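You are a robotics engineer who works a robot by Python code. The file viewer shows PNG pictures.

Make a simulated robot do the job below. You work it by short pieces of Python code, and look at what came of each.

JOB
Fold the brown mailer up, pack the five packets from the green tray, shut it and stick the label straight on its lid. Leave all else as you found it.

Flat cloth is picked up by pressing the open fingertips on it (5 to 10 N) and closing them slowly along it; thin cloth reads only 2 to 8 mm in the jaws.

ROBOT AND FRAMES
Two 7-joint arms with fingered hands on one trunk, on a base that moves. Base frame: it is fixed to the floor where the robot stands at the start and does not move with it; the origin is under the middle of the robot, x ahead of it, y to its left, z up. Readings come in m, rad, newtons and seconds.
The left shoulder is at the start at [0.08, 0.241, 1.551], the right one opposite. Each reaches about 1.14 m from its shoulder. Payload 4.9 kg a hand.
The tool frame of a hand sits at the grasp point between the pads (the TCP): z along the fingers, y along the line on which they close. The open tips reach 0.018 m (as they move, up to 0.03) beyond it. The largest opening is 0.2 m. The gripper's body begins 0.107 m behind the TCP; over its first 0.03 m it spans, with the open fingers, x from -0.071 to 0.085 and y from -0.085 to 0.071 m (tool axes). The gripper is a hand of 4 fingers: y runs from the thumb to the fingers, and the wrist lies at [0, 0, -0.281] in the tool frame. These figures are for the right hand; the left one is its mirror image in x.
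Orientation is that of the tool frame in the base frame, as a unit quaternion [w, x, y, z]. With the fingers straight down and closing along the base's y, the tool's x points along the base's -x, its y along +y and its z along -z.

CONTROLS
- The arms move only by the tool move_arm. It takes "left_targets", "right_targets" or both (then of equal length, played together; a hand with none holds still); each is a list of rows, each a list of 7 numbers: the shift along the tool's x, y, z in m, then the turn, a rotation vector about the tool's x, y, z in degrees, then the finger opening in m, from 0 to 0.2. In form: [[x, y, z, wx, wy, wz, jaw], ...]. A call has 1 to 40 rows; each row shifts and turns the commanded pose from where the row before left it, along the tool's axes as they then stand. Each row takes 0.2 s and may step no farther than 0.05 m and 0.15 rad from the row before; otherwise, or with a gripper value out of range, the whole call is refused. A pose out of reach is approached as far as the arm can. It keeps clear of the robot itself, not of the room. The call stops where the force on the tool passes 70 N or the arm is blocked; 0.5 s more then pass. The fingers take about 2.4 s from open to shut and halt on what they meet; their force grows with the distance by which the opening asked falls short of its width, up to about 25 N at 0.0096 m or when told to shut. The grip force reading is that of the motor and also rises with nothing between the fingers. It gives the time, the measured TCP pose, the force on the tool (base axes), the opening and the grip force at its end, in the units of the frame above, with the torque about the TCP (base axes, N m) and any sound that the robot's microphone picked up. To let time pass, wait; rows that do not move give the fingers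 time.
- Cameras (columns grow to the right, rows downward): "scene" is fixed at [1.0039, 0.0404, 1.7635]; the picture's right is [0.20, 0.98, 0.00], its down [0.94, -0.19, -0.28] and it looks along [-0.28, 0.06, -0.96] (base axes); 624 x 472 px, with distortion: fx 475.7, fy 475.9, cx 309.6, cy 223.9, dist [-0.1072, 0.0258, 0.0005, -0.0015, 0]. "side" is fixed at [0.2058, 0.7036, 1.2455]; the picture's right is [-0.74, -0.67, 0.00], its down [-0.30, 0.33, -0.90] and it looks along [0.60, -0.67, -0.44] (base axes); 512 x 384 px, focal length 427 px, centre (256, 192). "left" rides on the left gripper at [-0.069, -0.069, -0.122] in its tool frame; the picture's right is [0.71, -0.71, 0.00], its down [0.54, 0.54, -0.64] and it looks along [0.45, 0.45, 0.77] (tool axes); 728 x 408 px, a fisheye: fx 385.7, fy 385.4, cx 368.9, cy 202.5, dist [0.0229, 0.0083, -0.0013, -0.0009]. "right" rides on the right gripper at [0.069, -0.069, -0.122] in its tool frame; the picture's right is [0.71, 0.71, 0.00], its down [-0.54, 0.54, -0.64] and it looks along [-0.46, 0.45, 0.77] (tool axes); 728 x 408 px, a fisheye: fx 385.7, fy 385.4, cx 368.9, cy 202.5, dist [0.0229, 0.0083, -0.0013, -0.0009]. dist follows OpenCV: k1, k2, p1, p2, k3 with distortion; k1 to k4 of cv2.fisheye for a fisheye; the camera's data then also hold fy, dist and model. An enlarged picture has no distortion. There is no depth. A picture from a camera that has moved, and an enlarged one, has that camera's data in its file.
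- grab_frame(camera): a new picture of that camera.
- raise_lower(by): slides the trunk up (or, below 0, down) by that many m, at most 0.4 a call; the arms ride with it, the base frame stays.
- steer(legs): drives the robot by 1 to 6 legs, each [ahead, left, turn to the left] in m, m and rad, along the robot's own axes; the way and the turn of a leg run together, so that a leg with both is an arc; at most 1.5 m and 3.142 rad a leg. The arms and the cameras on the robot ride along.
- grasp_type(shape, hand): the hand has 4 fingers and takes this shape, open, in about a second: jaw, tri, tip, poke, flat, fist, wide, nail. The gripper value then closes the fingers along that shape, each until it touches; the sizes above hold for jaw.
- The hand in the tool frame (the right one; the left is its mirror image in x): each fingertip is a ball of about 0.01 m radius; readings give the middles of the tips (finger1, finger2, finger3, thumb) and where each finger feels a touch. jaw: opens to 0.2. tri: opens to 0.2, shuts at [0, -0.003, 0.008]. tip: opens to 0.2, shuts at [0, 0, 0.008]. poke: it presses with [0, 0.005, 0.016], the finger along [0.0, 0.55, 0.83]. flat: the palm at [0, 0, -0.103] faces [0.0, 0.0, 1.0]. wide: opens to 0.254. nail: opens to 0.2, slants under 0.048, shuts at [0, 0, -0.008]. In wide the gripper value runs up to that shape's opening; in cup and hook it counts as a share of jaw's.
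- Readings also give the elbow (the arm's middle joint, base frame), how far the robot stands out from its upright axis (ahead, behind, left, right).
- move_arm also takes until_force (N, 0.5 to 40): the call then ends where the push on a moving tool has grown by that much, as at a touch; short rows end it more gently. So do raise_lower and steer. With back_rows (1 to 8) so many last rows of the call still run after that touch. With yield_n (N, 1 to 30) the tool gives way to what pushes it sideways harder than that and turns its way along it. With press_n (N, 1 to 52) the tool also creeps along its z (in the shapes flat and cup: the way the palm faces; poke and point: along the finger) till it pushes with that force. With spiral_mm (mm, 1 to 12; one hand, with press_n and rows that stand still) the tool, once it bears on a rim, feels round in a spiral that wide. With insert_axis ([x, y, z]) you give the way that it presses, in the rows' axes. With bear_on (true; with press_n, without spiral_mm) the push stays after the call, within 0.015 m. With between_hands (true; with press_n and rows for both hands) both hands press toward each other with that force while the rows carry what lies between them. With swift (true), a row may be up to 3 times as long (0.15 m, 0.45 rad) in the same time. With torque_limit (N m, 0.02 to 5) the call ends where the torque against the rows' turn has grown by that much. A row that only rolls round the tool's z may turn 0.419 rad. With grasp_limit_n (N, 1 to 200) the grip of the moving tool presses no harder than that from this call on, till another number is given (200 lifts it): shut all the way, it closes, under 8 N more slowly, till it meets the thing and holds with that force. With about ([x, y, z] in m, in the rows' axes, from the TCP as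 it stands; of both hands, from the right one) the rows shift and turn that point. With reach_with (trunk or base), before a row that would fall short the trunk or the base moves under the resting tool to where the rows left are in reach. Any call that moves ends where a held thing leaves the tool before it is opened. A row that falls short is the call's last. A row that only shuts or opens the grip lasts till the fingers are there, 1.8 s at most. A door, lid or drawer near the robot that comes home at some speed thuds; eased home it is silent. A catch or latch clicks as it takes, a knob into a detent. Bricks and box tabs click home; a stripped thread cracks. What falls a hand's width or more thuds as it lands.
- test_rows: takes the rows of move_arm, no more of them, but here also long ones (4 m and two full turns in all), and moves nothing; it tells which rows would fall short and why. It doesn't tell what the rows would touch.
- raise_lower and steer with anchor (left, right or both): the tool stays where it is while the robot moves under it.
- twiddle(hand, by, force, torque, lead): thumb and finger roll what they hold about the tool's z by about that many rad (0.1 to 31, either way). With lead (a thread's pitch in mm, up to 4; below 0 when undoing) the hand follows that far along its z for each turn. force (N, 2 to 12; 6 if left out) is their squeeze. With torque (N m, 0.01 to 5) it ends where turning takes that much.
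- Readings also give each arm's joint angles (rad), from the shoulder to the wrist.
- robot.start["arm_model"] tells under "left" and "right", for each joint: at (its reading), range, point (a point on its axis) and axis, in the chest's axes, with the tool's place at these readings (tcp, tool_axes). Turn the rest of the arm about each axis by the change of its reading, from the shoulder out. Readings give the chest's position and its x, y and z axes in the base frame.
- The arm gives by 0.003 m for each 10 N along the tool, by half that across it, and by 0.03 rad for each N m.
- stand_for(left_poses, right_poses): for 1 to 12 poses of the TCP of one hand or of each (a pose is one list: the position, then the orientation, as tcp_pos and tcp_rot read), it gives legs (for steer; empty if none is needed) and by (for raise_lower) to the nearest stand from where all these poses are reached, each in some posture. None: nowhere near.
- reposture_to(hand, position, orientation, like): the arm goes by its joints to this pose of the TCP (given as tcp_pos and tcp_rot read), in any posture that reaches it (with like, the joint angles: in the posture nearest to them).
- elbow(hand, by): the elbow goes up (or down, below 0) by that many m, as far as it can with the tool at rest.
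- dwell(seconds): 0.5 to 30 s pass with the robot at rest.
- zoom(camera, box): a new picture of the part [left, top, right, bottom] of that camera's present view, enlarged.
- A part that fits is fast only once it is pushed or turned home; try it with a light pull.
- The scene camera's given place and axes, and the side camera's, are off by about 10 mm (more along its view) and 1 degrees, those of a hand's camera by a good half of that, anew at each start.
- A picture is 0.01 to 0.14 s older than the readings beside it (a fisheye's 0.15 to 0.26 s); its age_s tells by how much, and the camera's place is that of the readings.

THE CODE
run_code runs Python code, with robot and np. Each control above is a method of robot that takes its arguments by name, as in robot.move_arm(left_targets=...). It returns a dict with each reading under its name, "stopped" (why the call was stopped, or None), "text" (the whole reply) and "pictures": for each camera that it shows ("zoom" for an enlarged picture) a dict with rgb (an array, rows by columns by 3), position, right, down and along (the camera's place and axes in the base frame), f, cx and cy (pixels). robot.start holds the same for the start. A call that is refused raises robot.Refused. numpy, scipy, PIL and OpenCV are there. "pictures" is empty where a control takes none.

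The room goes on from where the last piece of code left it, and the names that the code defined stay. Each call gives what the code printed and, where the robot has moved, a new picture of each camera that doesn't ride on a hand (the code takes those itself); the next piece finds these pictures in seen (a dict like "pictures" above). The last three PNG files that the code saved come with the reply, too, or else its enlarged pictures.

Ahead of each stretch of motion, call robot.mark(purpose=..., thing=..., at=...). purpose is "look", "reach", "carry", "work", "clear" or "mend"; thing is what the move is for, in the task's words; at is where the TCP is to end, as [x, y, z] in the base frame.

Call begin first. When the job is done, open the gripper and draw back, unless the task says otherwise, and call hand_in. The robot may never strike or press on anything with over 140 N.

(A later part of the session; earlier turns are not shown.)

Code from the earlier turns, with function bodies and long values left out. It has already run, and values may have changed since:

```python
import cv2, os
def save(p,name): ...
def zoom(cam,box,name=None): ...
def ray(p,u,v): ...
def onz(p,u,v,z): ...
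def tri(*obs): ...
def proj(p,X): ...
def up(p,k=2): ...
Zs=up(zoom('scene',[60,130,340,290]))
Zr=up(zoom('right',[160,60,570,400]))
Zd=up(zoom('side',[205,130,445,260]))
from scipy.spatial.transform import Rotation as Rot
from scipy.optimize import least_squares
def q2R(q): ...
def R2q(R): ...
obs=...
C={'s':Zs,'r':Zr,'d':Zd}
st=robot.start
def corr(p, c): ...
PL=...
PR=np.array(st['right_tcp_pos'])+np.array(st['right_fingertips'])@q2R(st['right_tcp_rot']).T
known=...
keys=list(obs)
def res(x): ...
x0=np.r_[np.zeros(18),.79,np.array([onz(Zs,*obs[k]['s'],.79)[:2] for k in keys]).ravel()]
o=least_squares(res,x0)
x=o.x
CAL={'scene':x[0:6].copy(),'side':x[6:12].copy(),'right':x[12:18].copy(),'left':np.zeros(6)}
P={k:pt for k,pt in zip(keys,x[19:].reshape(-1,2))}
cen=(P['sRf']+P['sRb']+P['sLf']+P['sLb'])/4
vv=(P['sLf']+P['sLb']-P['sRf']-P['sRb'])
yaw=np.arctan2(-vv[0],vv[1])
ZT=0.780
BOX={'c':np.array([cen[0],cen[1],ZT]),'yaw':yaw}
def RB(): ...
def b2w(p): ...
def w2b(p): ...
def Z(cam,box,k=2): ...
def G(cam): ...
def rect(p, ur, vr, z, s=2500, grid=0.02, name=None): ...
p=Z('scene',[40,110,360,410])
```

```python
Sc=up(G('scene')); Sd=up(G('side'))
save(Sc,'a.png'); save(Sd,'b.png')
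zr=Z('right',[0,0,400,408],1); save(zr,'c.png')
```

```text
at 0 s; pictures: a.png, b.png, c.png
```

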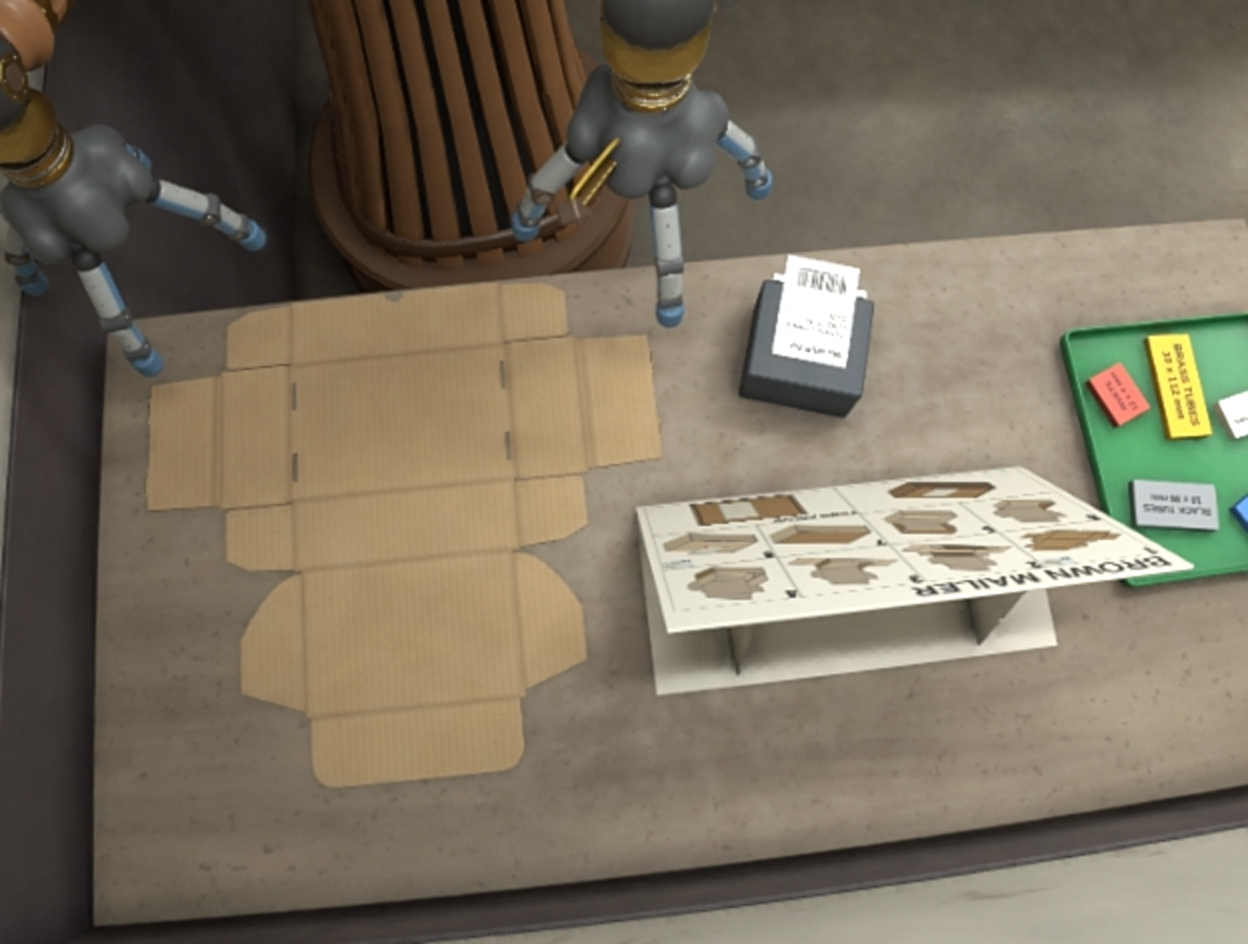

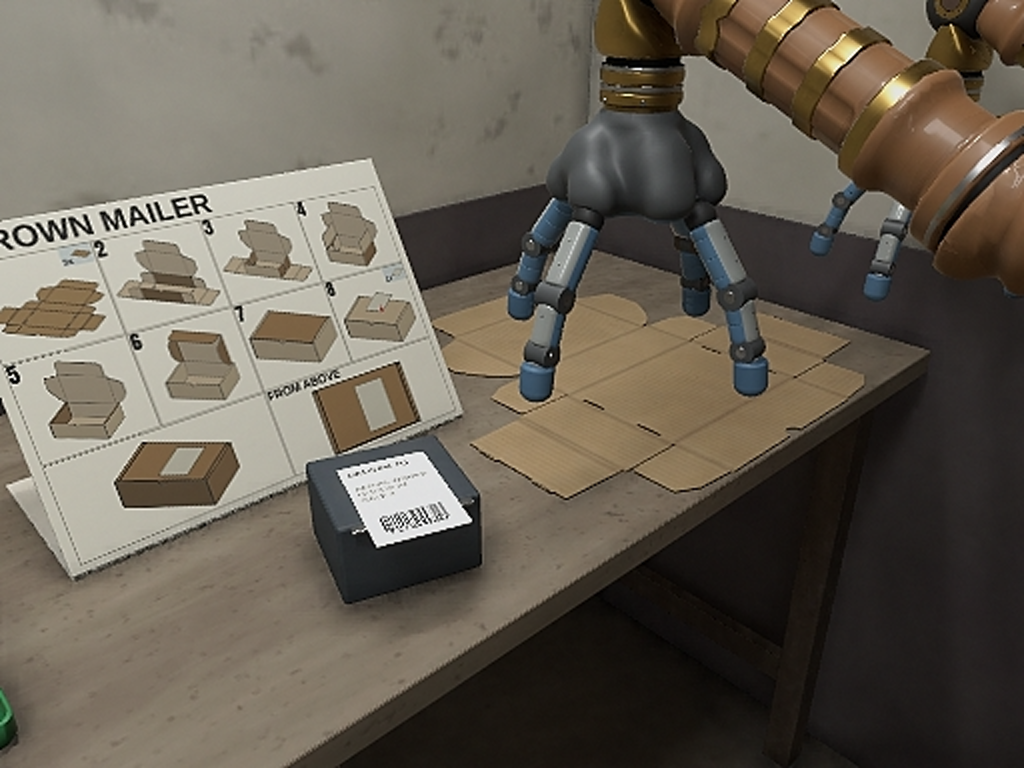

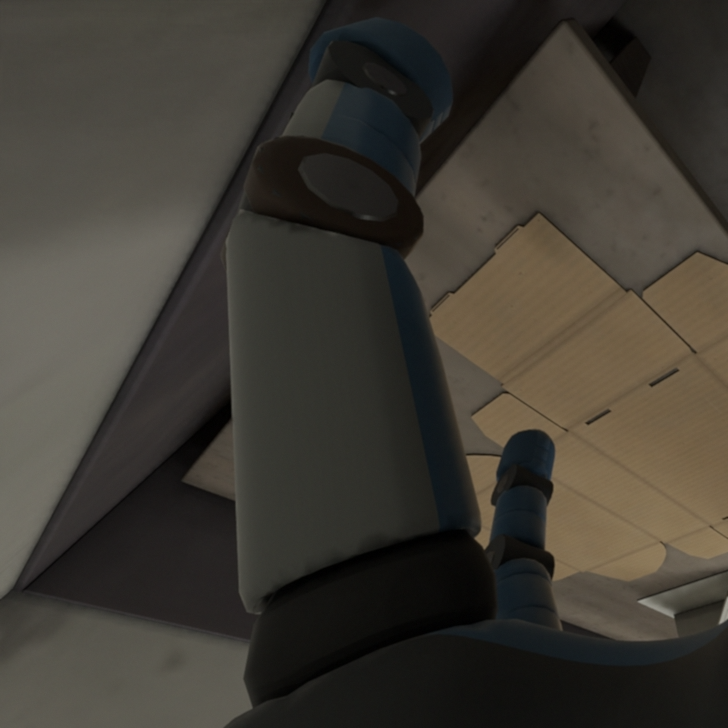

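```python
def show(n,X): 
    X,e=X if isinstance(X,tuple) else (X,None); print(n,X,'box',w2b(X),e)
show('table FR',tri((Sc,106,319),(Sd,929,352),(zr,566,20)))
show('table BR',tri((Sc,95,925),(Sd,574,252),(zr,183,481)))
show('room corner band top',tri((Sd,590,178),(zr,20,592)))
show('card top right',tri((Sc,668,632),(Sd,371,159)))
show('card bottom right',tri((Sc,637,508),(Sd,462,414)))
show('card bottom left',tri((Sc,1022,467),(Sd,74,576)))
show('label a',tri((Sc,788,256),(Sd,472,521)))
show('label b',tri((Sc,859,267),(Sd,377,547)))
show('label c',tri((Sc,847,366),(Sd,336,469)))
show('label d',tri((Sc,773,354),(Sd,424,452)))
for uv in [(1063,332),(1125,585),(1240,220)]: show('tray/table',onz(Sc,*uv,.79))
for uv in [(1150,335),(1208,436),(1133,481),(1217,530),(1090,378),(1148,405)]: show('pk',onz(Sc,*uv,.80))
for uv in [(1023,290),(830,232),(730,207)]:
    for z in (0.9,): show('band',onz(Sd,*uv,z))
```

```text
table FR [ 0.472  -0.4277  0.7816] box [-0.1564 -0.3302  0.0016] [0.0039, 0.0036, 0.0012]
table BR [ 1.1107 -0.491   0.7726] box [ 0.4855 -0.3298 -0.0074] [0.0051, 0.0074, 0.0054]
room corner band top [ 1.102  -0.5141  0.9006] box [ 0.4791 -0.3536  0.1206] [0.0038, 0.0038]
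card top right [0.9538 0.1001 1.0438] box [0.2707 0.2428 0.2638] [0.0014, 0.0014]
card bottom right [0.8061 0.1149 0.7856] box [0.1222 0.2429 0.0056] [0.0, 0.0]
card bottom left [0.8476 0.5287 0.7873] box [0.1225 0.6588 0.0073] [0.0016, 0.0016]
label a [0.589  0.3235 0.8551] box [-0.1144  0.4289  0.0751] [0.0008, 0.0008]
label b [0.6167 0.3941 0.8566] box [-0.0938  0.5019  0.0766] [0.0011, 0.0011]
label c [0.7214 0.3497 0.8588] box [0.0147 0.4681 0.0788] [0.0003, 0.0003]
label d [0.6918 0.2787 0.8553] box [-0.0077  0.3946  0.0753] [0.0009, 0.0009]
tray/table [0.7091 0.6267 0.79  ] box [-0.025   0.7426  0.01  ] None
tray/table [0.9944 0.6002 0.79  ] box [0.2615 0.7445 0.01  ] None
tray/table [0.6136 0.899  0.79  ] box [-0.1471  1.0041  0.01  ] None
pk [0.7351 0.7212 0.8   ] box [-0.0085  0.8392  0.02  ] None
pk [0.8608 0.7453 0.8   ] box [0.1142 0.8756 0.02  ] None
pk [0.8907 0.6412 0.8   ] box [0.1542 0.775  0.02  ] None
pk [0.9617 0.7168 0.8   ] box [0.2174 0.8573 0.02  ] None
pk [0.7699 0.633  0.8   ] box [0.0349 0.7549 0.02  ] None
pk [0.813  0.6886 0.8   ] box [0.0722 0.8145 0.02  ] None
band [ 0.3823 -0.3854  0.9   ] box [-0.2498 -0.297   0.12  ] None
band [ 0.6461 -0.4639  0.9   ] box [ 0.0205 -0.3489  0.12  ] None
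band [ 0.8166 -0.4913  0.9   ] box [ 0.1929 -0.3593  0.12  ] None
at 0 s; pictures: none, as the robot has not moved
```

```python
robot.mark(purpose='reach',thing='brown mailer',at=[0.49,-0.32,0.926])
r=robot.grasp_type(shape='nail',hand='right'); print(r['text'])
ST=r
save(Z('side',[370,60,512,180]),'a.png'); save(up(G('right')),'b.png'); save(Z('scene',[0,20,200,200]),'c.png')
```

```text
t: 0.9
left_tcp_pos: [0.5621, 0.1699, 0.9697]
left_tcp_rot: [-0.001, 0.001, 1.0, 0.0]
left_contact_force: [0.4, 0.0, -0.4]
left_torque: [-0.02, -0.03, -0.01]
left_grip_width: 0.1998
left_gripper_force: 0.0
left_shape: jaw
left_fingertips: [[-0.1104, 0.0012, 0.0086], [-0.0004, 0.1101, 0.0076], [0.1098, 0.0001, 0.0078], [-0.0007, -0.1107, 0.0083]]
left_joint angles: [-0.127, 0.119, -0.019, 1.897, 0.002, -2.014, 1.719]
left_elbow: [0.1705, 0.2276, 1.1124]
right_tcp_pos: [0.4912, -0.3217, 0.9261]
right_tcp_rot: [0.0, 0.0, 1.0, 0.0]
right_contact_force: [0.6, 0.4, -0.3]
right_torque: [-0.05, -0.02, -0.04]
right_grip_width: 0.2
right_gripper_force: 0.0
right_shape: nail
right_fingertips: [[0.143, 0.0005, -0.0107], [0.0003, 0.1085, 0.0081], [-0.1439, -0.0001, -0.011], [-0.0003, -0.1099, 0.0076]]
right_joint angles: [0.093, -0.058, 0.096, 1.988, 0.007, -1.929, -1.758]
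right_elbow: [0.0955, -0.2463, 1.1057]
trunk travel left (down, up): [-0.569, 0.271]
robot x, y, heading: [-0.0001, -0.0002, -0.001]
stands out: [0.683, 0.3, 0.328, 0.444]
chest position: [0.0042, -0.0004, 1.5509]
chest axes: [[1.0, 0.0, -0.0028], [0.0, 1.0, 0.0004], [0.0028, -0.0004, 1.0]]
at 1 s; pictures: scene, side, a.png, b.png, c.png
```

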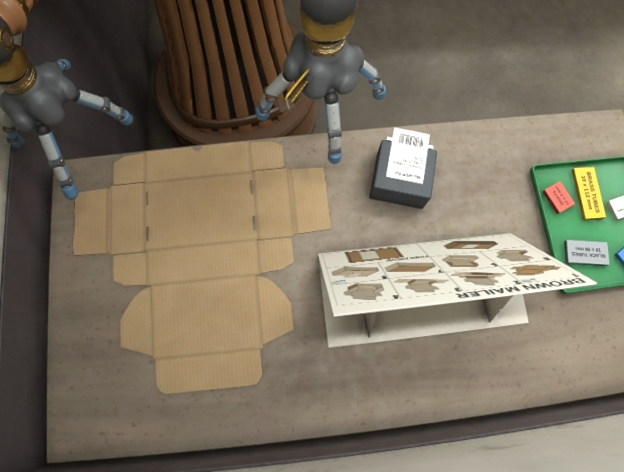

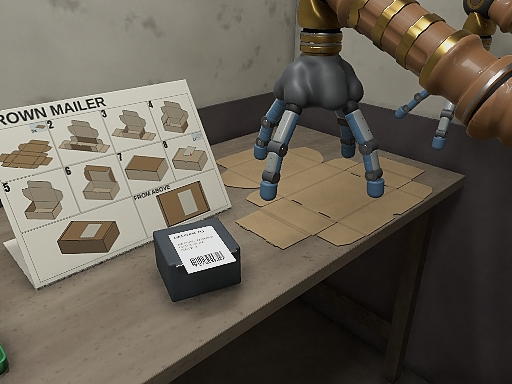

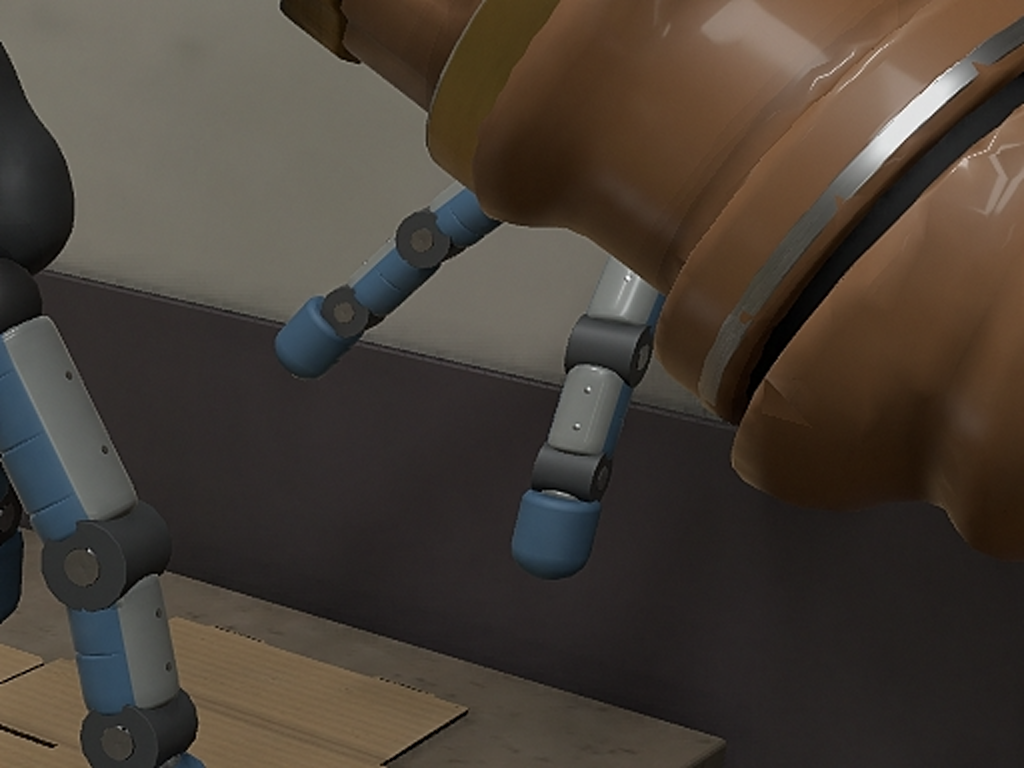

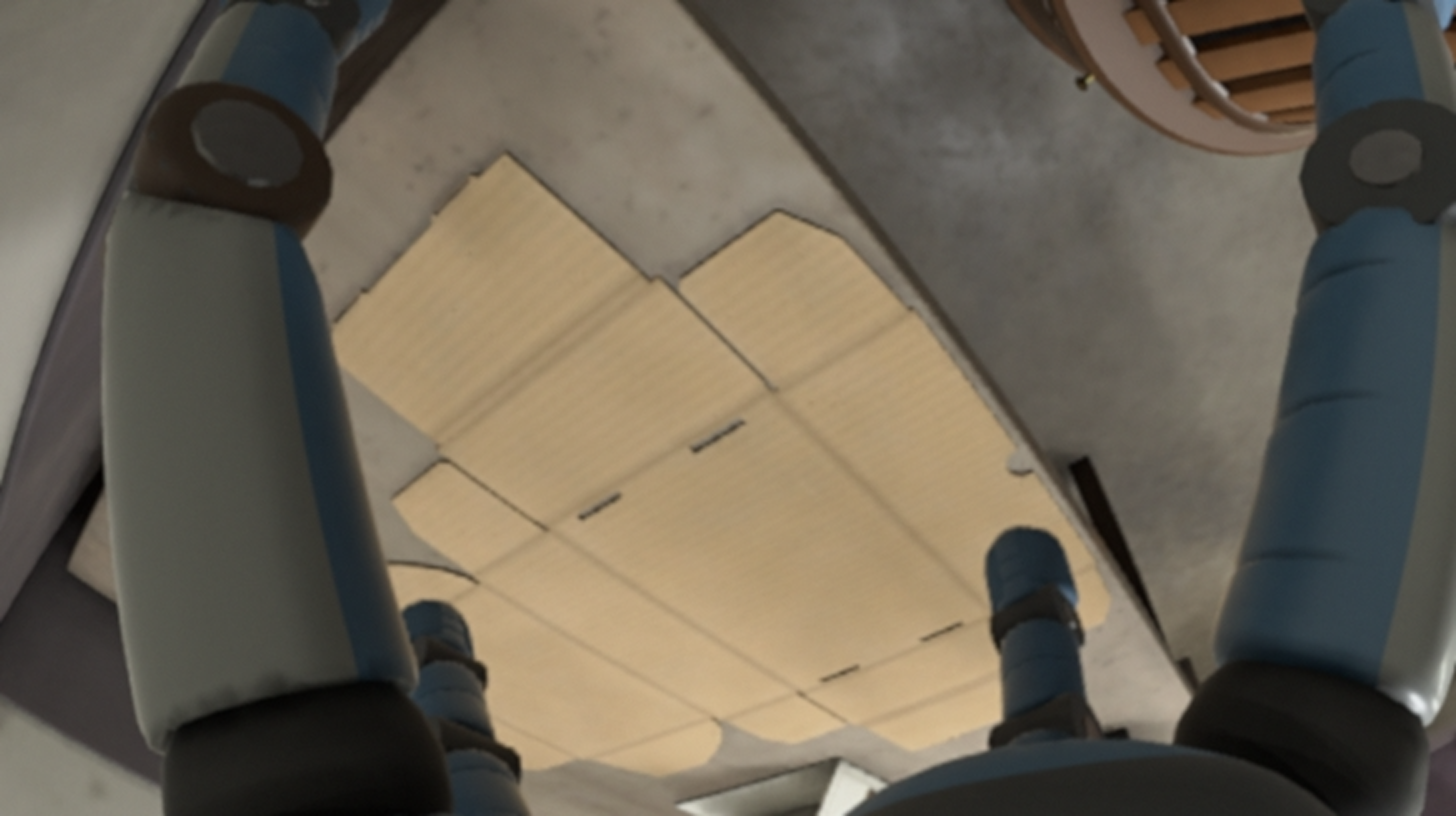

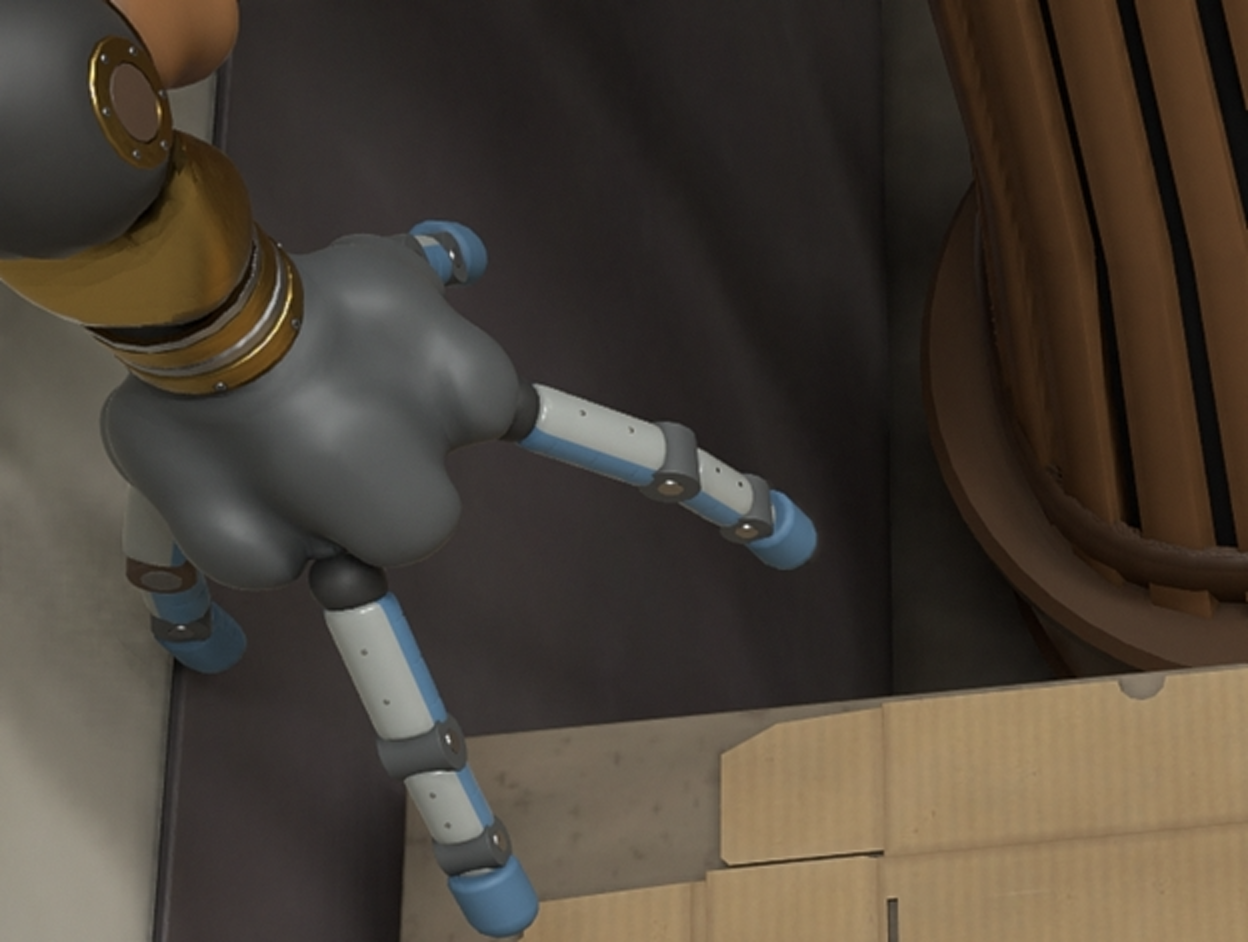

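```python
AM=robot.start['arm_model']
def fk(h,q):
    m=AM[h]; R=np.eye(3); t=np.zeros(3); pts=[]; axs=[]
    for i in range(7):
        p=np.array(m['point'][i]); a=np.array(m['axis'][i]); a=a/np.linalg.norm(a)
        pts.append(R@p+t); axs.append(R@a)
        Ri=Rot.from_rotvec(a*(q[i]-m['at'][i])).as_matrix()
        t=R@(p-Ri@p)+t; R=R@Ri
    return R@np.array(m['tcp'])+t, R@np.array(m['tool_axes']).T, np.array(pts), np.array(axs)
def chest(s=None):
    s=s or ST; return np.array(s['chest position']), np.array(s['chest axes']).T
def ik(h,P,R,q0,cp=None,cR=None,w=0.01):
    if cp is None: cp,cR=chest()
    if cR is None: cR=np.eye(3)
    Pl=cR.T@(np.array(P)-cp); Rl=cR.T@R; rg=np.array(AM[h]['range']); q=np.clip(np.array(q0,float),rg[:,0]+.01,rg[:,1]-.01)
    for it in range(150):
        p,Rr,pts,axs=fk(h,q); e=np.r_[Pl-p,0.3*Rot.from_matrix(Rl@Rr.T).as_rotvec()]
        if np.linalg.norm(e)<2e-4: break
        J=np.vstack([np.cross(axs,p-pts).T,0.3*axs.T])
        for _ in range(3):
            dq=J.T@np.linalg.solve(J@J.T+1e-4*np.eye(6),e)
            bad=((q+dq<rg[:,0]+.01)&(q<=rg[:,0]+.011))|((q+dq>rg[:,1]-.01)&(q>=rg[:,1]-.011))
            if not bad.any(): break
            J[:,bad]=0
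        q=np.clip(q+dq*min(1,.25/(np.abs(dq).max()+1e-9)),rg[:,0]+.01,rg[:,1]-.01)
    return q,np.linalg.norm(e),pts@cR.T+cp
for h in('left','right'):
    p,R_,pts,_=fk(h,ST[h+'_joint angles']); cp,cR=chest(); print(cR@p+cp, ST[h+'_tcp_pos'], np.linalg.norm(pts[3]-pts[1]),np.linalg.norm(pts[5]-pts[3]))
a=Z('scene',[245,0,405,170]); b=Z('side',[245,20,395,210]); save(a,'a.png'); save(b,'b.png')
Za,Zb=a,b
```

```text
[0.56   0.1714 0.9716] [0.5621, 0.1699, 0.9697] 0.44917135682310955 0.4148504672512841
[ 0.489  -0.3205  0.928 ] [0.4912, -0.3217, 0.9261] 0.4492081360924412 0.4149078944125034
at 1 s; pictures: a.png, b.png
```

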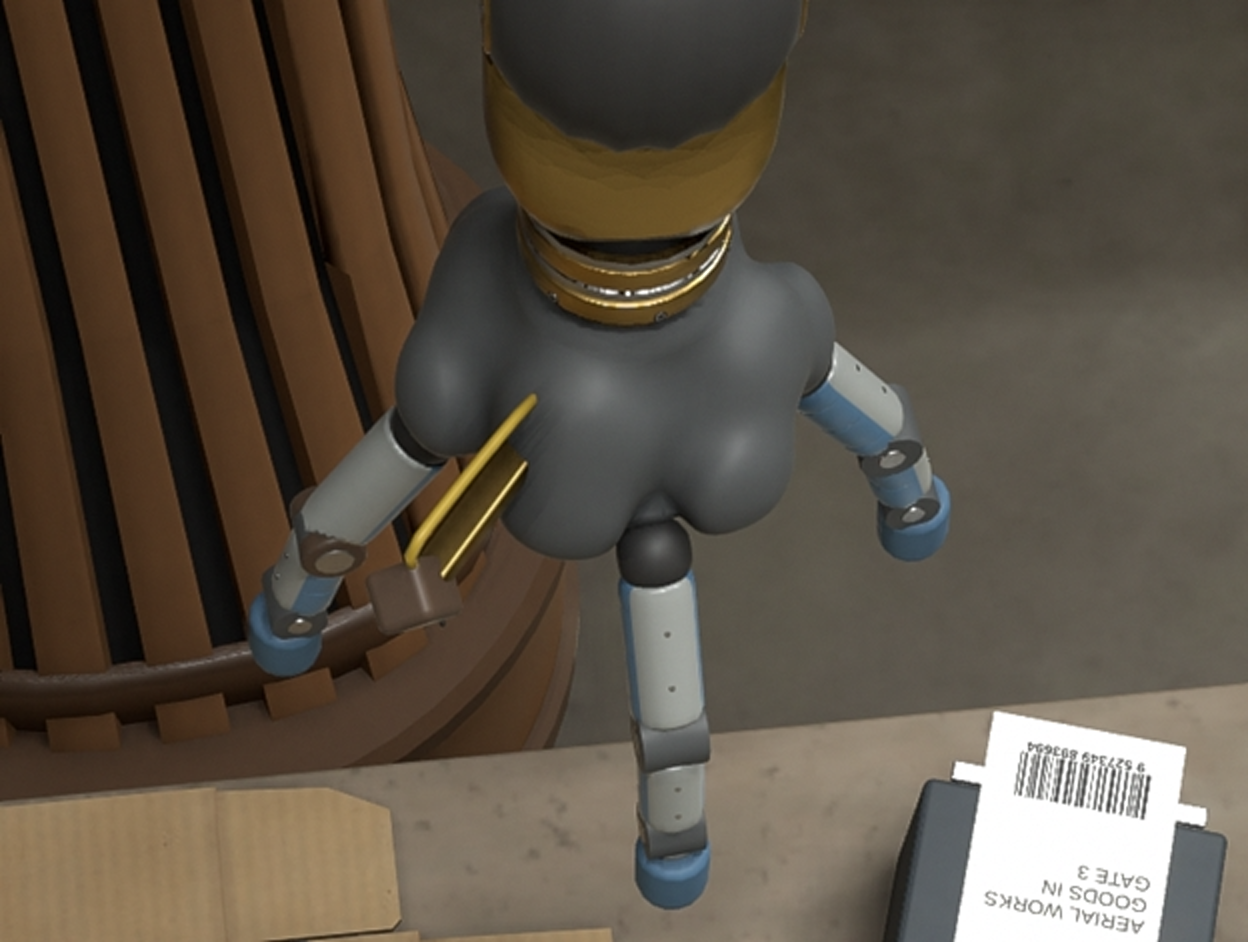

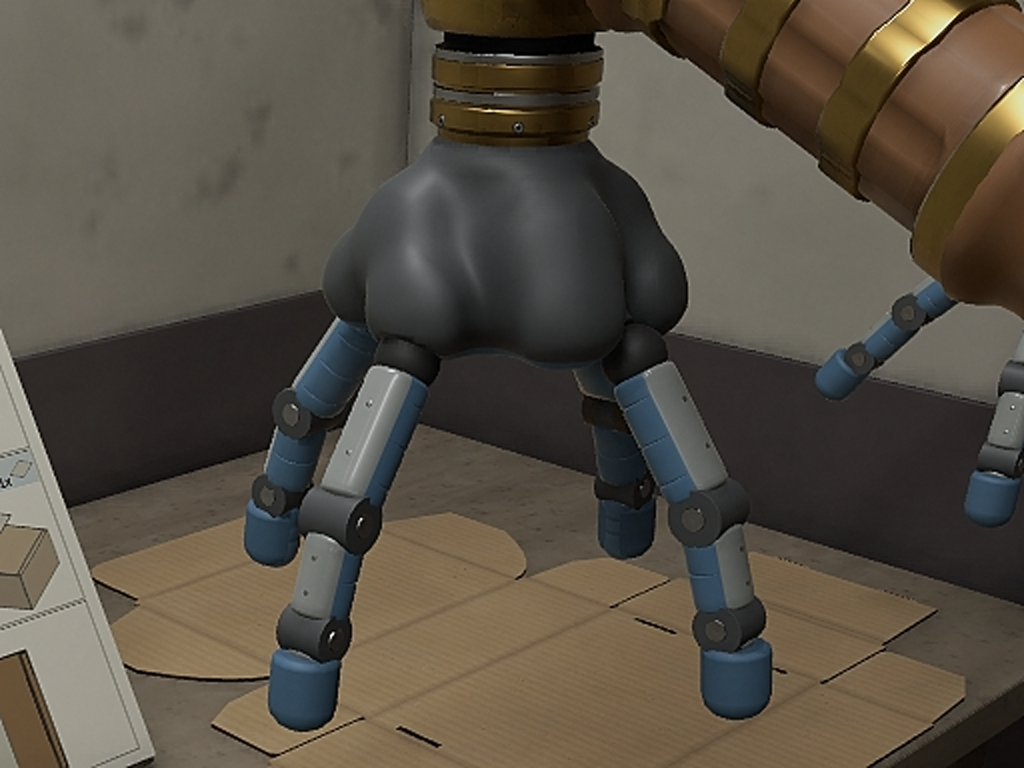

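```python
def onplane(p,u,v,P0,n):
    o,d=ray(p,u,v); n=np.array(n,float); return o+d*((np.array(P0)-o)@n)/(d@n)
T0=np.array(ST['left_tcp_pos']); R0=q2R(ST['left_tcp_rot'])
for nm,uv in [('base',(636,350)),('pip',(708,513)),('dip',(729,626)),('ball',(736,690)),('end',(736,718))]:
    print('f3',nm,(onplane(Zb,*uv,T0,[0,1,0])-T0)@R0)
for nm,uv in [('base',(407,362)),('pip',(340,517)),('dip',(314,632)),('ball',(302,700)),('end',(302,730))]:
    print('f2',nm,(onplane(Zb,*uv,T0,[1,0,0])-T0)@R0)
print(Zb['f'], 70/Zb['f']*((np.array([.452,.17,.96])-Zb['position'])@Zb['along']))
print('cam',(onz(Za,412,597,1.0916)-T0)@R0)
for uv in [(430,80),(603,80),(425,10)]: print((onplane(Zb,*uv,T0,[Zb['along'][0],Zb['along'][1],0])-T0)@R0)
# card pictures rectified
A0=np.array([0.8061,0.1149,0.7856]);A1=np.array([0.8476,0.5287,0.7873]);A2=np.array([0.9538,0.1001,1.0438])
zc=Z('side',[135,170,235,240])
s,t=np.meshgrid(np.linspace(.5,0,900),np.linspace(.45,0,580))
X=A0+s.ravel()[:,None]*(A1-A0)+t.ravel()[:,None]*(A2-A0)
uv=proj(zc,X).reshape(580,900,2).astype(np.float32); save(cv2.remap(zc['rgb'],uv[...,0],uv[...,1],cv2.INTER_CUBIC),'a.png')
```

```text
f3 base [ 0.0568 -0.0001 -0.1091]
f3 pip [ 0.0918 -0.0002 -0.0567]
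f3 dip [ 0.1054 -0.0002 -0.0169]
f3 ball [ 0.1115 -0.0002  0.0068]
f3 end [ 0.113  -0.0002  0.0177]
f2 base [ 0.0003  0.0588 -0.1064]
f2 pip [ 0.0003  0.0942 -0.0587]
f2 dip [ 0.0003  0.1072 -0.0191]
f2 ball [0.0002 0.1131 0.0056]
f2 end [0.0002 0.1128 0.0179]
1725.4 0.025583482943781922
cam [-0.0639 -0.0745 -0.122 ]
[-0.0231  0.0205 -0.1948]
[ 0.0225 -0.0194 -0.1951]
[-0.0252  0.0224 -0.2177]
at 1 s; pictures: a.png
```

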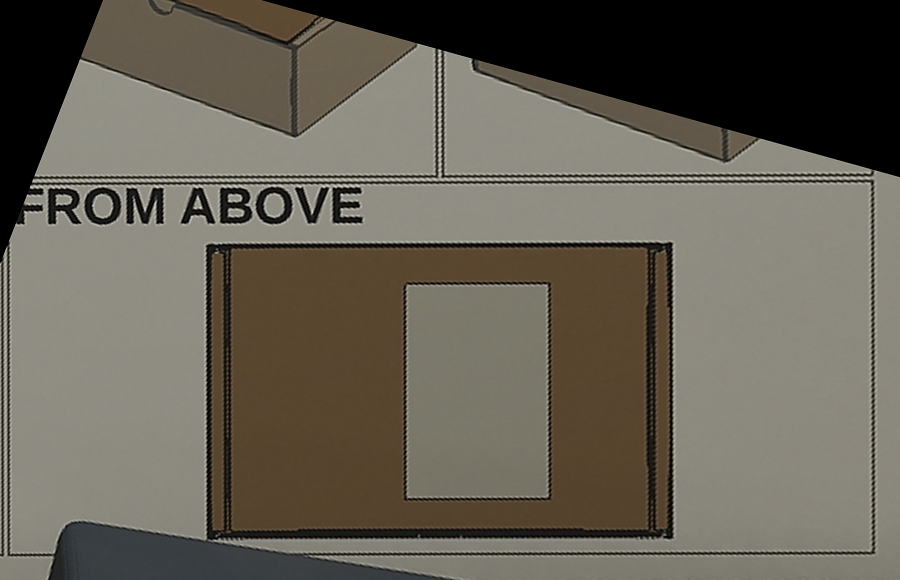

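```python
from scipy.spatial.transform import Slerp
from scipy.interpolate import PchipInterpolator
ROOM={'c':BOX['c'].copy(),'R':RB().copy()}
def r2w(p): return ROOM['c']+np.asarray(p,float)@ROOM['R'].T
def w2r(p): return (np.asarray(p,float)-ROOM['c'])@ROOM['R']
RD=np.array([[-1,0,0],[0,1,0],[0,0,-1.]])
def rv(ax,deg): ax=np.array(ax,float); return Rot.from_rotvec(ax/np.linalg.norm(ax)*np.radians(deg)).as_matrix()
def ori(yaw=0,lu=0,lv=0):
    "hand down, turned yaw about z, wrist leaning lu deg toward +u and lv deg toward +v; box axes"
    a=np.hypot(lu,lv); Rl=rv([-lv,lu,0],a) if a>1e-6 else np.eye(3)
    return RB()@Rl@rv([0,0,1],yaw)@RD
CMD={}
def sync(h,s=None):
    s=s or ST; CMD[h]=[np.array(s[h+'_tcp_pos']),q2R(s[h+'_tcp_rot']),CMD[h][2] if h in CMD else .2]
sync('left');sync('right')
def plan(h,wps,n=None,v=.04,w=.125,ease=True,start=None):
    "wps: list of (P,R,jaw) in the base frame -> list of poses, one a row, on a smooth path"
    W=[tuple(start or CMD[h])]+[tuple(x) for x in wps]
    Ps=np.array([x[0] for x in W]); Rs=Rot.from_matrix([x[1] for x in W]); Js=np.array([x[2] for x in W])
    d=np.maximum(np.linalg.norm(np.diff(Ps,axis=0),axis=1)/v,(Rs[:-1].inv()*Rs[1:]).magnitude()/w)+1e-3
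    s=np.r_[0,np.cumsum(d)]
    f=PchipInterpolator(s,Ps); sl=Slerp(s,Rs)
    n0=max(1,int(np.ceil(s[-1]*(1.15 if ease else 1)-.01))); n=max(n or 0,n0)
    while True:
        t=np.arange(1,n+1)/n
        if ease and n>3: t=t-.2*np.sin(2*np.pi*t)/(2*np.pi)*2
        t=np.clip(t*s[-1],0,s[-1])
        out=[(f(a),sl(a).as_matrix(),float(np.interp(a,s,Js))) for a in t]
        rr=np.array(rows(h,out,W[0]))
        if np.linalg.norm(rr[:,:3],axis=1).max()<.0495 and np.radians(np.linalg.norm(rr[:,3:6],axis=1).max())<.148: return out
        n+=1
def rows(h,poses,start=None):
    P,R,_=start or CMD[h]; out=[]
    for P2,R2,j in poses:
        out.append([*map(float,R.T@(P2-P)),*map(float,np.degrees(Rot.from_matrix(R.T@R2).as_rotvec())),float(np.clip(j,0,.2))]); P,R=P2,R2
    return out
def brief(r):
    print('t',r['t'],'stopped',r['stopped'])
    for h in('left','right'):
        P=np.array(r[h+'_tcp_pos']); e=P-CMD[h][0]; er=np.degrees(Rot.from_matrix(q2R(r[h+'_tcp_rot'])@CMD[h][1].T).magnitude())
        print(h,'box',w2b(P),'err',e,'%.1fdeg'%er,'F',np.round(np.array(r[h+'_contact_force'])@RB(),1),'w',r[h+'_grip_width'],'gf',r[h+'_gripper_force'],'elbow(room)',np.round(w2r(r[h+'_elbow']),2))
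    known=('t:','left_tcp','right_tcp','left_contact','right_contact','left_torque','right_torque','left_grip','right_grip','left_shape','right_shape','left_fingertips','right_fingertips','left_joint','right_joint','left_elbow','right_elbow','trunk travel','robot x','stands out','chest')
    for l in r['text'].split('\n'):
        if not l.startswith(known): print('  >',l)
def run(left=None,right=None,**kw):
    global ST
    a={}; n=max(len(left or []),len(right or [])); PP={}
    for h,p in(('left',left),('right',right)):
        if p: PP[h]=list(p)+[p[-1]]*(n-len(p)); a[h+'_targets']=rows(h,PP[h])
    ST=robot.move_arm(**a,**kw)
    for h,p in PP.items():
        CMD[h]=list(p[-1])
        if ST['stopped'] or 'press_n' in kw or 'yield_n' in kw: sync(h)
    brief(ST); return ST
def mark(purpose,thing,P): robot.mark(purpose=purpose,thing=thing,at=[round(float(a),4) for a in P])
SHAPE={'left':'jaw','right':'nail'}
def finger(r,z,ang):
    b=np.array([.057,-.109]); t=np.array([r,z]); dip=t-.025*np.array([np.sin(ang),np.cos(ang)])
    d=dip-b; L=min(np.linalg.norm(d),.1039); e=d/np.linalg.norm(d); a=(.062**2-.042**2+L*L)/(2*L); hh=np.sqrt(max(.062**2-a*a,0))
    pip=b+a*e+hh*np.array([e[1],-e[0]])
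    return [(b,.013),((b+pip)/2,.012),(pip,.015),((pip+dip)/2,.011),(dip,.012),(t,.011)]
def spheres(h,P,R,j,shape=None):
    shape=shape or SHAPE[h]; sx=1 if h=='right' else -1; S=[]
    for k,dv in enumerate([(sx,0),(0,1),(-sx,0),(0,-1)]):
        if shape in('nail','tip') and k in(0,2): F=finger(.1435,-.011,.72)
        elif shape=='nail' and j<.048: F=finger(j/2+.01,-.008,-.9)
        else: F=finger(j/2+.01,.008,-.2+2*j)
        S+=[[dv[0]*p[0],dv[1]*p[0],p[1],r] for p,r in F]+[[dv[0]*.05,dv[1]*.05,-.13,.021]]
    S+=[[0,0,-.14,.05],[0,0,-.195,.033],[0,0,-.235,.04],[0,0,-.281,.055],[sx*.069,-.069,-.122,.018]]
    S=np.array(S); return P+S[:,:3]@R.T,S[:,3]
def roomclear(X,r):
    Y=w2r(X); out={'wall':(Y[:,1]+.352-r).min(),'rear':(.48-Y[:,0]-r).min()}
    on=(Y[:,0]>-.154-r)&(Y[:,1]>-.33-r); out['table']=(Y[on,2]-r[on]).min() if on.any() else 1
    a=np.array([.122,.243,0]); e=np.array([.149,0,.264]); Le=np.linalg.norm(e); e/=Le
    t=np.clip((Y-a)@e,0,Le); vv=np.clip(Y[:,1],.243,.66); Q=a+t[:,None]*e; Q[:,1]=vv
    out['card']=(np.linalg.norm(Y-Q,axis=1)-r).min()
    Q=np.clip(Y,[-.115,.37,0],[.045,.53,.08]); out['printer']=(np.linalg.norm(Y-Q,axis=1)-r).min()
    return out
def check(left=None,right=None,cp=None,test=True):
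    n=max(len(left or []),len(right or [])); PP={h:(list(p)+[p[-1]]*(n-len(p)) if p else [tuple(CMD[h])]*n) for h,p in(('left',left),('right',right))}
    m={}; q={h:ST[h+'_joint angles'] for h in PP}
    for i in range(n):
        SS={}
        for h in PP:
            X,r=spheres(h,*PP[h][i]); q[h],e,pts=ik(h,PP[h][i][0],PP[h][i][1],q[h],cp=cp)
            X=np.vstack([X,[pts[3]+(pts[5]-pts[3])*t for t in np.linspace(0,1,7)]]); r=np.r_[r,np.linspace(.07,.05,7)]; SS[h]=(X,r)
            for k,v_ in {**roomclear(X,r),'ik':-e}.items():
                if v_<m.get((h,k),(9,))[0]: m[(h,k)]=(round(float(v_),3),i)
        D=np.linalg.norm(SS['left'][0][:,None]-SS['right'][0][None],axis=2)-SS['left'][1][:,None]-SS['right'][1][None]
        if D.min()<m.get('hands',(9,))[0]: m['hands']=(round(float(D.min()),3),i)
    print('rows',n,{k:v_ for k,v_ in m.items() if k=='hands' or (k[1]=='ik' and v_[0]<0) or (k[1]!='ik' and v_[0]<.04)})
    print('  q end',{h:np.round(q[h],2) for h in q})
    if test:
        a={h+'_targets':rows(h,PP[h]) for h,p in(('left',left),('right',right)) if p}
        print('  test:',robot.test_rows(**a)['text'][:600])
for d,hz in[(.16,-.1),(.16,-.15),(.19,-.1),(.12,-.2)]:
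    cp=np.array([.0042+d,.03,1.551+hz]); print(d,hz)
    for nm,h,P_,R_ in[('tuck','right',[.315,.025,.015],ori(-90,6,0)),('top','right',[-.07,.025,.26],ori(-90,-35,0)),('hold','left',[-.06,.05,.02],ori(0,-35,20)),('hold2','left',[-.03,.08,.02],ori(45,0,15)),('ear','right',[-.04,-.15,.05],ori(-90)),('front','right',[-.2,-.05,0.0],ori(-90,-35,-15))]:
        q,e,pts=ik(h,r2w(P_),R_,ST[h+'_joint angles'],cp=cp); print('  ',nm,np.round(q,2),round(e,3),np.round(w2r(pts[3]),2))
```

```text
0.16 -0.1
   tuck [-0.15  0.91  0.16  0.43 -0.11 -1.44  0.18] 0.0 [-0.04 -0.05  0.43]
   top [-0.86 -0.24  0.17  2.56 -0.43 -1.88  0.59] 0.024 [-0.44 -0.19  0.23]
   hold [-0.36 -0.35 -0.31  1.99 -0.13 -0.96  2.12] 0.0 [-0.57  0.36  0.24]
   hold2 [-0.38  0.03 -0.14  1.79  0.25 -1.71  2.83] 0.0 [-0.4   0.32  0.23]
   ear [ 0.18 -0.17 -0.04  2.09 -0.01 -1.93 -0.04] 0.0 [-0.44 -0.13  0.22]
   front [ 0.53 -0.96 -0.09  2.23  0.52 -0.85 -0.65] 0.0 [-0.72  0.01  0.38]
0.16 -0.15
   tuck [-0.17  0.84  0.17  0.69 -0.11 -1.63  0.16] 0.0 [-0.06 -0.05  0.35]
   top [ 0.44 -0.13 -1.07  2.56 -0.6  -2.    0.34] 0.046 [-0.43 -0.09  0.18]
   hold [-0.38 -0.34 -0.31  2.11 -0.13 -1.08  2.13] 0.0 [-0.57  0.36  0.19]
   hold2 [-0.39  0.06 -0.13  1.89  0.26 -1.83  2.86] 0.0 [-0.39  0.32  0.18]
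   ear [ 1.46 -0.36 -1.09  2.19 -0.35 -2.   -0.45] 0.0 [-0.4   0.01  0.2 ]
   front [ 0.53 -1.01 -0.1   2.36  0.47 -0.92 -0.6 ] 0.0 [-0.73  0.02  0.35]
0.19 -0.1
   tuck [-0.18  0.74  0.15  0.75 -0.08 -1.59  0.17] 0.0 [-0.06 -0.05  0.37]
   top [-1.24 -0.29  0.4   2.56 -0.45 -1.95  0.76] 0.04 [-0.38 -0.23  0.23]
   hold [-0.36 -0.4  -0.34  2.03 -0.17 -0.94  2.15] 0.0 [-0.56  0.37  0.24]
   hold2 [-0.38 -0.02 -0.17  1.86  0.23 -1.72  2.85] 0.0 [-0.4   0.33  0.22]
   ear [ 0.21 -0.23 -0.05  2.16 -0.01 -1.92 -0.06] 0.0 [-0.44 -0.12  0.23]
   front [ 0.54 -1.03 -0.06  2.24  0.59 -0.82 -0.74] 0.0 [-0.7   0.02  0.4 ]
0.12 -0.2
   tuck [-0.15  1.02  0.19  0.46 -0.14 -1.58  0.17] 0.0 [-0.06 -0.05  0.37]
   top [-1.71  0.38  1.26  2.56 -0.74 -2.   -0.05] 0.035 [-0.45  0.04  0.16]
   hold [-0.39 -0.24 -0.28  2.16 -0.08 -1.23  2.11] 0.0 [-0.56  0.35  0.13]
   hold2 [-0.35  0.17 -0.15  1.88  0.29 -1.93  2.87] 0.0 [-0.38  0.3   0.14]
   ear [ 1.86 -0.54 -1.4   2.18 -0.6  -2.   -0.66] 0.004 [-0.37  0.07  0.19]
   front [ 0.49 -0.93 -0.17  2.47  0.34 -1.06 -0.42] 0.0 [-0.76 -0.01  0.27]
at 1 s; pictures: none, as the robot has not moved
```

```python
dr=np.array([-.045,.025,0])
T=[('tuck','right',[.35,0,.005],ori(-90,7,0))]+[('a%d'%a,'right',[.076+.28*np.cos(np.radians(a)),0,.28*np.sin(np.radians(a))],ori(-90,l,0)) for a,l in[(60,-5),(90,-20),(115,-35)]]+[('front','right',[-.13,-.1,0.0],ori(-90,0,0)),('front2','right',[-.02,-.1,0.07],ori(-90,0,0)),('ear','right',[0,-.18,.05],ori(-90)),('hold','left',[-.025,.05,.02],ori(0,-35,20)),('hold2','left',[.02,.09,.02],ori(0,-8,30))]
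for d,dy,hz in[(.2,.03,0),(.2,.03,-.04),(.18,.03,-.05),(.16,.03,-.08),(.18,.1,-.05),(.21,.1,-.02)]:
    cp=np.array([.0042+d,dy,1.551+hz]); print(d,dy,hz); q={h:ST[h+'_joint angles'] for h in('left','right')}
    for nm,h,P_,R_ in T:
        q[h],e,pts=ik(h,r2w(np.array(P_)+dr),R_,q[h],cp=cp); print('  ',nm,np.round(q[h],2),round(e,3),np.round(w2r(pts[3]),2))
print(robot.stand_for(right_poses=[[*map(float,r2w(np.array(P_)+dr)),*map(float,R2q(R_))] for nm,h,P_,R_ in T if h=='right'],left_poses=[[*map(float,r2w(np.array(P_)+dr)),*map(float,R2q(R_))] for nm,h,P_,R_ in T if h=='left'][:1]*7)['text'])
```

```text
0.2 0.03 0
   tuck [-0.13  0.93  0.24  0.1  -0.19 -1.14  0.19] 0.012 [-0.03 -0.05  0.49]
   a60 [-0.21  1.16  0.3   0.04 -0.32 -1.58  0.3 ] 0.199 [ 0.04 -0.02  0.63]
   a90 [-0.43  1.12  0.37  0.04 -0.59 -1.66  0.64] 0.345 [0.   0.07 0.61]
   a115 [-1.18  0.71  0.27  0.04 -1.18 -1.68  1.95] 0.399 [-0.27  0.17  0.46]
   front [-0.22  0.57  0.8   0.04 -0.77 -1.22  0.27] 0.278 [-0.11 -0.08  0.41]
   front2 [-0.11  0.77  0.85  0.04 -0.83 -1.4   0.17] 0.268 [-0.04 -0.09  0.47]
   ear [ 0.14  0.76  0.89  0.04 -0.87 -1.35 -0.09] 0.25 [-0.04 -0.18  0.47]
   hold [-0.28 -0.45 -0.33  1.81 -0.12 -0.68  2.06] 0.0 [-0.57  0.36  0.35]
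   hold2 [-0.37 -0.19  0.02  1.71  0.49 -1.26  1.74] 0.0 [-0.46  0.36  0.32]
0.2 0.03 -0.04
   tuck [-0.16  0.77  0.13  0.52 -0.07 -1.41  0.19] 0.0 [-0.04 -0.05  0.44]
   a60 [-1.03  0.53  1.09  1.87 -0.52 -1.98 -0.17] 0.0 [-0.23  0.07  0.36]
   a90 [-1.86  0.63  1.81  2.4  -0.61 -1.76 -0.28] 0.0 [-0.43  0.12  0.36]
   a115 [-1.86  1.5   2.52  2.56 -0.07 -0.81 -1.17] 0.01 [-0.51  0.29  0.67]
   front [-1.86  0.86  2.56  2.09 -0.49 -1.37 -0.66] 0.024 [-0.47  0.17  0.41]
   front2 [-1.72  0.76  2.3   2.13 -0.54 -1.57 -0.64] 0.0 [-0.41  0.15  0.39]
   ear [-1.61  0.61  2.3   2.06 -0.44 -1.62 -0.71] 0.0 [-0.37  0.1   0.35]
   hold [-0.3  -0.47 -0.32  1.92 -0.13 -0.77  2.07] 0.0 [-0.58  0.37  0.31]
   hold2 [-0.35 -0.2  -0.    1.81  0.48 -1.35  1.78] 0.0 [-0.46  0.36  0.28]
0.18 0.03 -0.05
   tuck [-0.13  0.95  0.13  0.19 -0.09 -1.26  0.19] 0.0 [-0.01 -0.05  0.49]
   a60 [-0.2   1.24  0.2   0.04 -0.23 -1.65  0.3 ] 0.198 [ 0.03 -0.02  0.62]
   a90 [-0.39  1.22  0.29  0.04 -0.49 -1.74  0.57] 0.346 [-0.    0.06  0.6 ]
   a115 [-1.04  0.86  0.24  0.04 -1.06 -1.74  1.68] 0.42 [-0.23  0.19  0.46]
   front [-0.2   0.65  0.74  0.04 -0.71 -1.36  0.26] 0.3 [-0.1  -0.07  0.38]
   front2 [-0.1   0.84  0.8   0.04 -0.78 -1.52  0.17] 0.282 [-0.04 -0.09  0.45]
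   ear [ 0.14  0.84  0.85  0.04 -0.83 -1.47 -0.08] 0.264 [-0.04 -0.18  0.44]
   hold [-0.31 -0.43 -0.3   1.93 -0.1  -0.81  2.06] 0.0 [-0.59  0.36  0.3 ]
   hold2 [-0.32 -0.16 -0.01  1.8   0.48 -1.39  1.78] 0.0 [-0.47  0.35  0.27]
0.16 0.03 -0.08
   tuck [-0.13  0.96  0.16  0.24 -0.11 -1.32  0.19] 0.003 [-0.02 -0.05  0.49]
   a60 [-0.93  0.67  1.05  1.79 -0.63 -1.98 -0.25] 0.0 [-0.23  0.1   0.35]
   a90 [-1.57  0.39  1.41  2.35 -0.51 -2.   -0.1 ] 0.0 [-0.39  0.04  0.28]
   a115 [-1.86  1.46  2.31  2.56 -0.37 -0.87 -0.98] 0.018 [-0.55  0.28  0.61]
   front [-1.49  1.07  2.53  2.17 -0.56 -1.24 -1.03] 0.0 [-0.39  0.24  0.45]
   front2 [-1.32  1.08  2.21  2.14 -0.8  -1.38 -0.96] 0.0 [-0.32  0.24  0.46]
   ear [-1.16  0.95  2.17  2.07 -0.75 -1.44 -1.06] 0.0 [-0.27  0.19  0.41]
   hold [-0.32 -0.4  -0.28  1.98 -0.08 -0.9   2.05] 0.0 [-0.59  0.36  0.26]
   hold2 [-0.29 -0.12 -0.03  1.83  0.48 -1.46  1.79] 0.0 [-0.47  0.34  0.24]
0.18 0.1 -0.05
   tuck [-0.06  0.86  0.17  0.38 -0.12 -1.35  0.09] 0.0 [-0.03 -0.01  0.46]
   a60 [-0.88  0.57  1.09  1.85 -0.55 -1.98 -0.32] 0.0 [-0.22  0.13  0.36]
   a90 [-1.79  0.26  1.75  2.41 -0.31 -1.98 -0.1 ] 0.0 [-0.39  0.05  0.29]
   a115 [-1.86  1.24  2.46  2.56 -0.16 -1.02 -0.99] 0.033 [-0.53  0.33  0.55]
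   front [-1.33  0.97  2.56  2.12 -0.5  -1.28 -1.2 ] 0.012 [-0.41  0.24  0.39]
   front2 [-1.2   0.98  2.26  2.11 -0.71 -1.4  -1.1 ] 0.0 [-0.27  0.27  0.45]
   ear [-1.03  0.85  2.18  2.01 -0.67 -1.46 -1.17] 0.0 [-0.23  0.21  0.41]
   hold [-0.38 -0.32 -0.41  1.84 -0.26 -0.86  2.3 ] 0.0 [-0.55  0.43  0.28]
   hold2 [-0.34 -0.1  -0.14  1.74  0.43 -1.32  1.91] 0.0 [-0.45  0.41  0.27]
0.21 0.1 -0.02
   tuck [-0.07  0.73  0.16  0.54 -0.1  -1.39  0.08] 0.0 [-0.04 -0.01  0.45]
   a60 [-0.94  0.45  1.1   1.9  -0.43 -1.99 -0.23] 0.0 [-0.23  0.1   0.36]
   a90 [-1.85  0.57  1.99  2.44 -0.46 -1.78 -0.39] 0.0 [-0.41  0.16  0.37]
   a115 [-1.86  1.27  2.56  2.56 -0.07 -1.   -1.05] 0.026 [-0.5   0.33  0.59]
   front [-1.51  0.83  2.56  2.07 -0.44 -1.36 -1.03] 0.046 [-0.27  0.27  0.47]
   front2 [-1.43  0.82  2.34  2.1  -0.56 -1.48 -0.94] 0.0 [-0.32  0.24  0.42]
   ear [-1.28  0.65  2.27  1.99 -0.49 -1.54 -0.99] 0.0 [-0.29  0.18  0.38]
   hold [-0.35 -0.36 -0.45  1.78 -0.32 -0.77  2.34] 0.0 [-0.54  0.43  0.32]
   hold2 [-0.37 -0.15 -0.14  1.72  0.42 -1.24  1.9 ] 0.0 [-0.44  0.42  0.3 ]
legs: [[0.3, 0.0, 0.0]]
by: 0.0
at 1 s; pictures: scene, side
```

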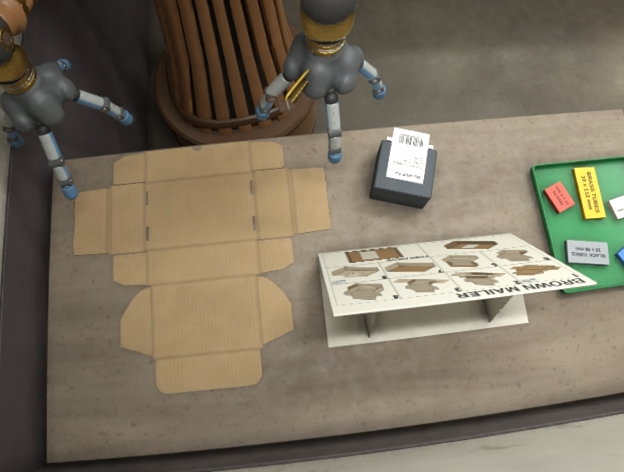

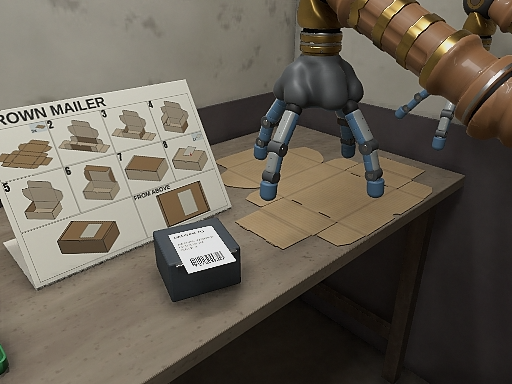

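```python
def ik(h,P,R,q0,cp=None,cR=None):
    if cp is None: cp,cR=chest()
    if cR is None: cR=np.eye(3)
    Pl=cR.T@(np.array(P)-cp); Rl=cR.T@R; rg=np.array(AM[h]['range']).copy(); rg[3,0]=.3
    q0=np.clip(np.array(q0,float),rg[:,0]+.02,rg[:,1]-.02)
    def f(q):
        p,Rr,_,_=fk(h,q); return np.r_[Pl-p,0.3*Rot.from_matrix(Rl@Rr.T).as_rotvec(),.002*(q-q0),.002*q[2]]
    o=least_squares(f,q0,bounds=(rg[:,0],rg[:,1]),max_nfev=30)
    e=np.linalg.norm(o.fun[:6])
    return o.x,(e if e>1e-3 else 0),fk(h,o.x)[2]@cR.T+cp
mark('reach','brown mailer',CMD['right'][0]+[.15,.03,0])
ST=robot.steer(legs=[[.15,.03,0]]); sync('left');sync('right'); brief(ST); print(ST['robot x, y, heading'],ST['chest position'])
```

```text
t 3.0 stopped None
left box [0.0209 0.3178 0.1891] err [0. 0. 0.] 0.0deg F [0.7 0.4 0.8] w 0.1998 gf 0.1 elbow(room) [-0.37  0.34  0.34]
right box [-0.0015 -0.1775  0.1462] err [0. 0. 0.] 0.0deg F [-0.3 -0.  -0.1] w 0.1992 gf 0.1 elbow(room) [-0.4  -0.14  0.32]
[0.1514, 0.0294, -0.002] [0.155, 0.0301, 1.5505]
at 3 s; pictures: scene, side
```

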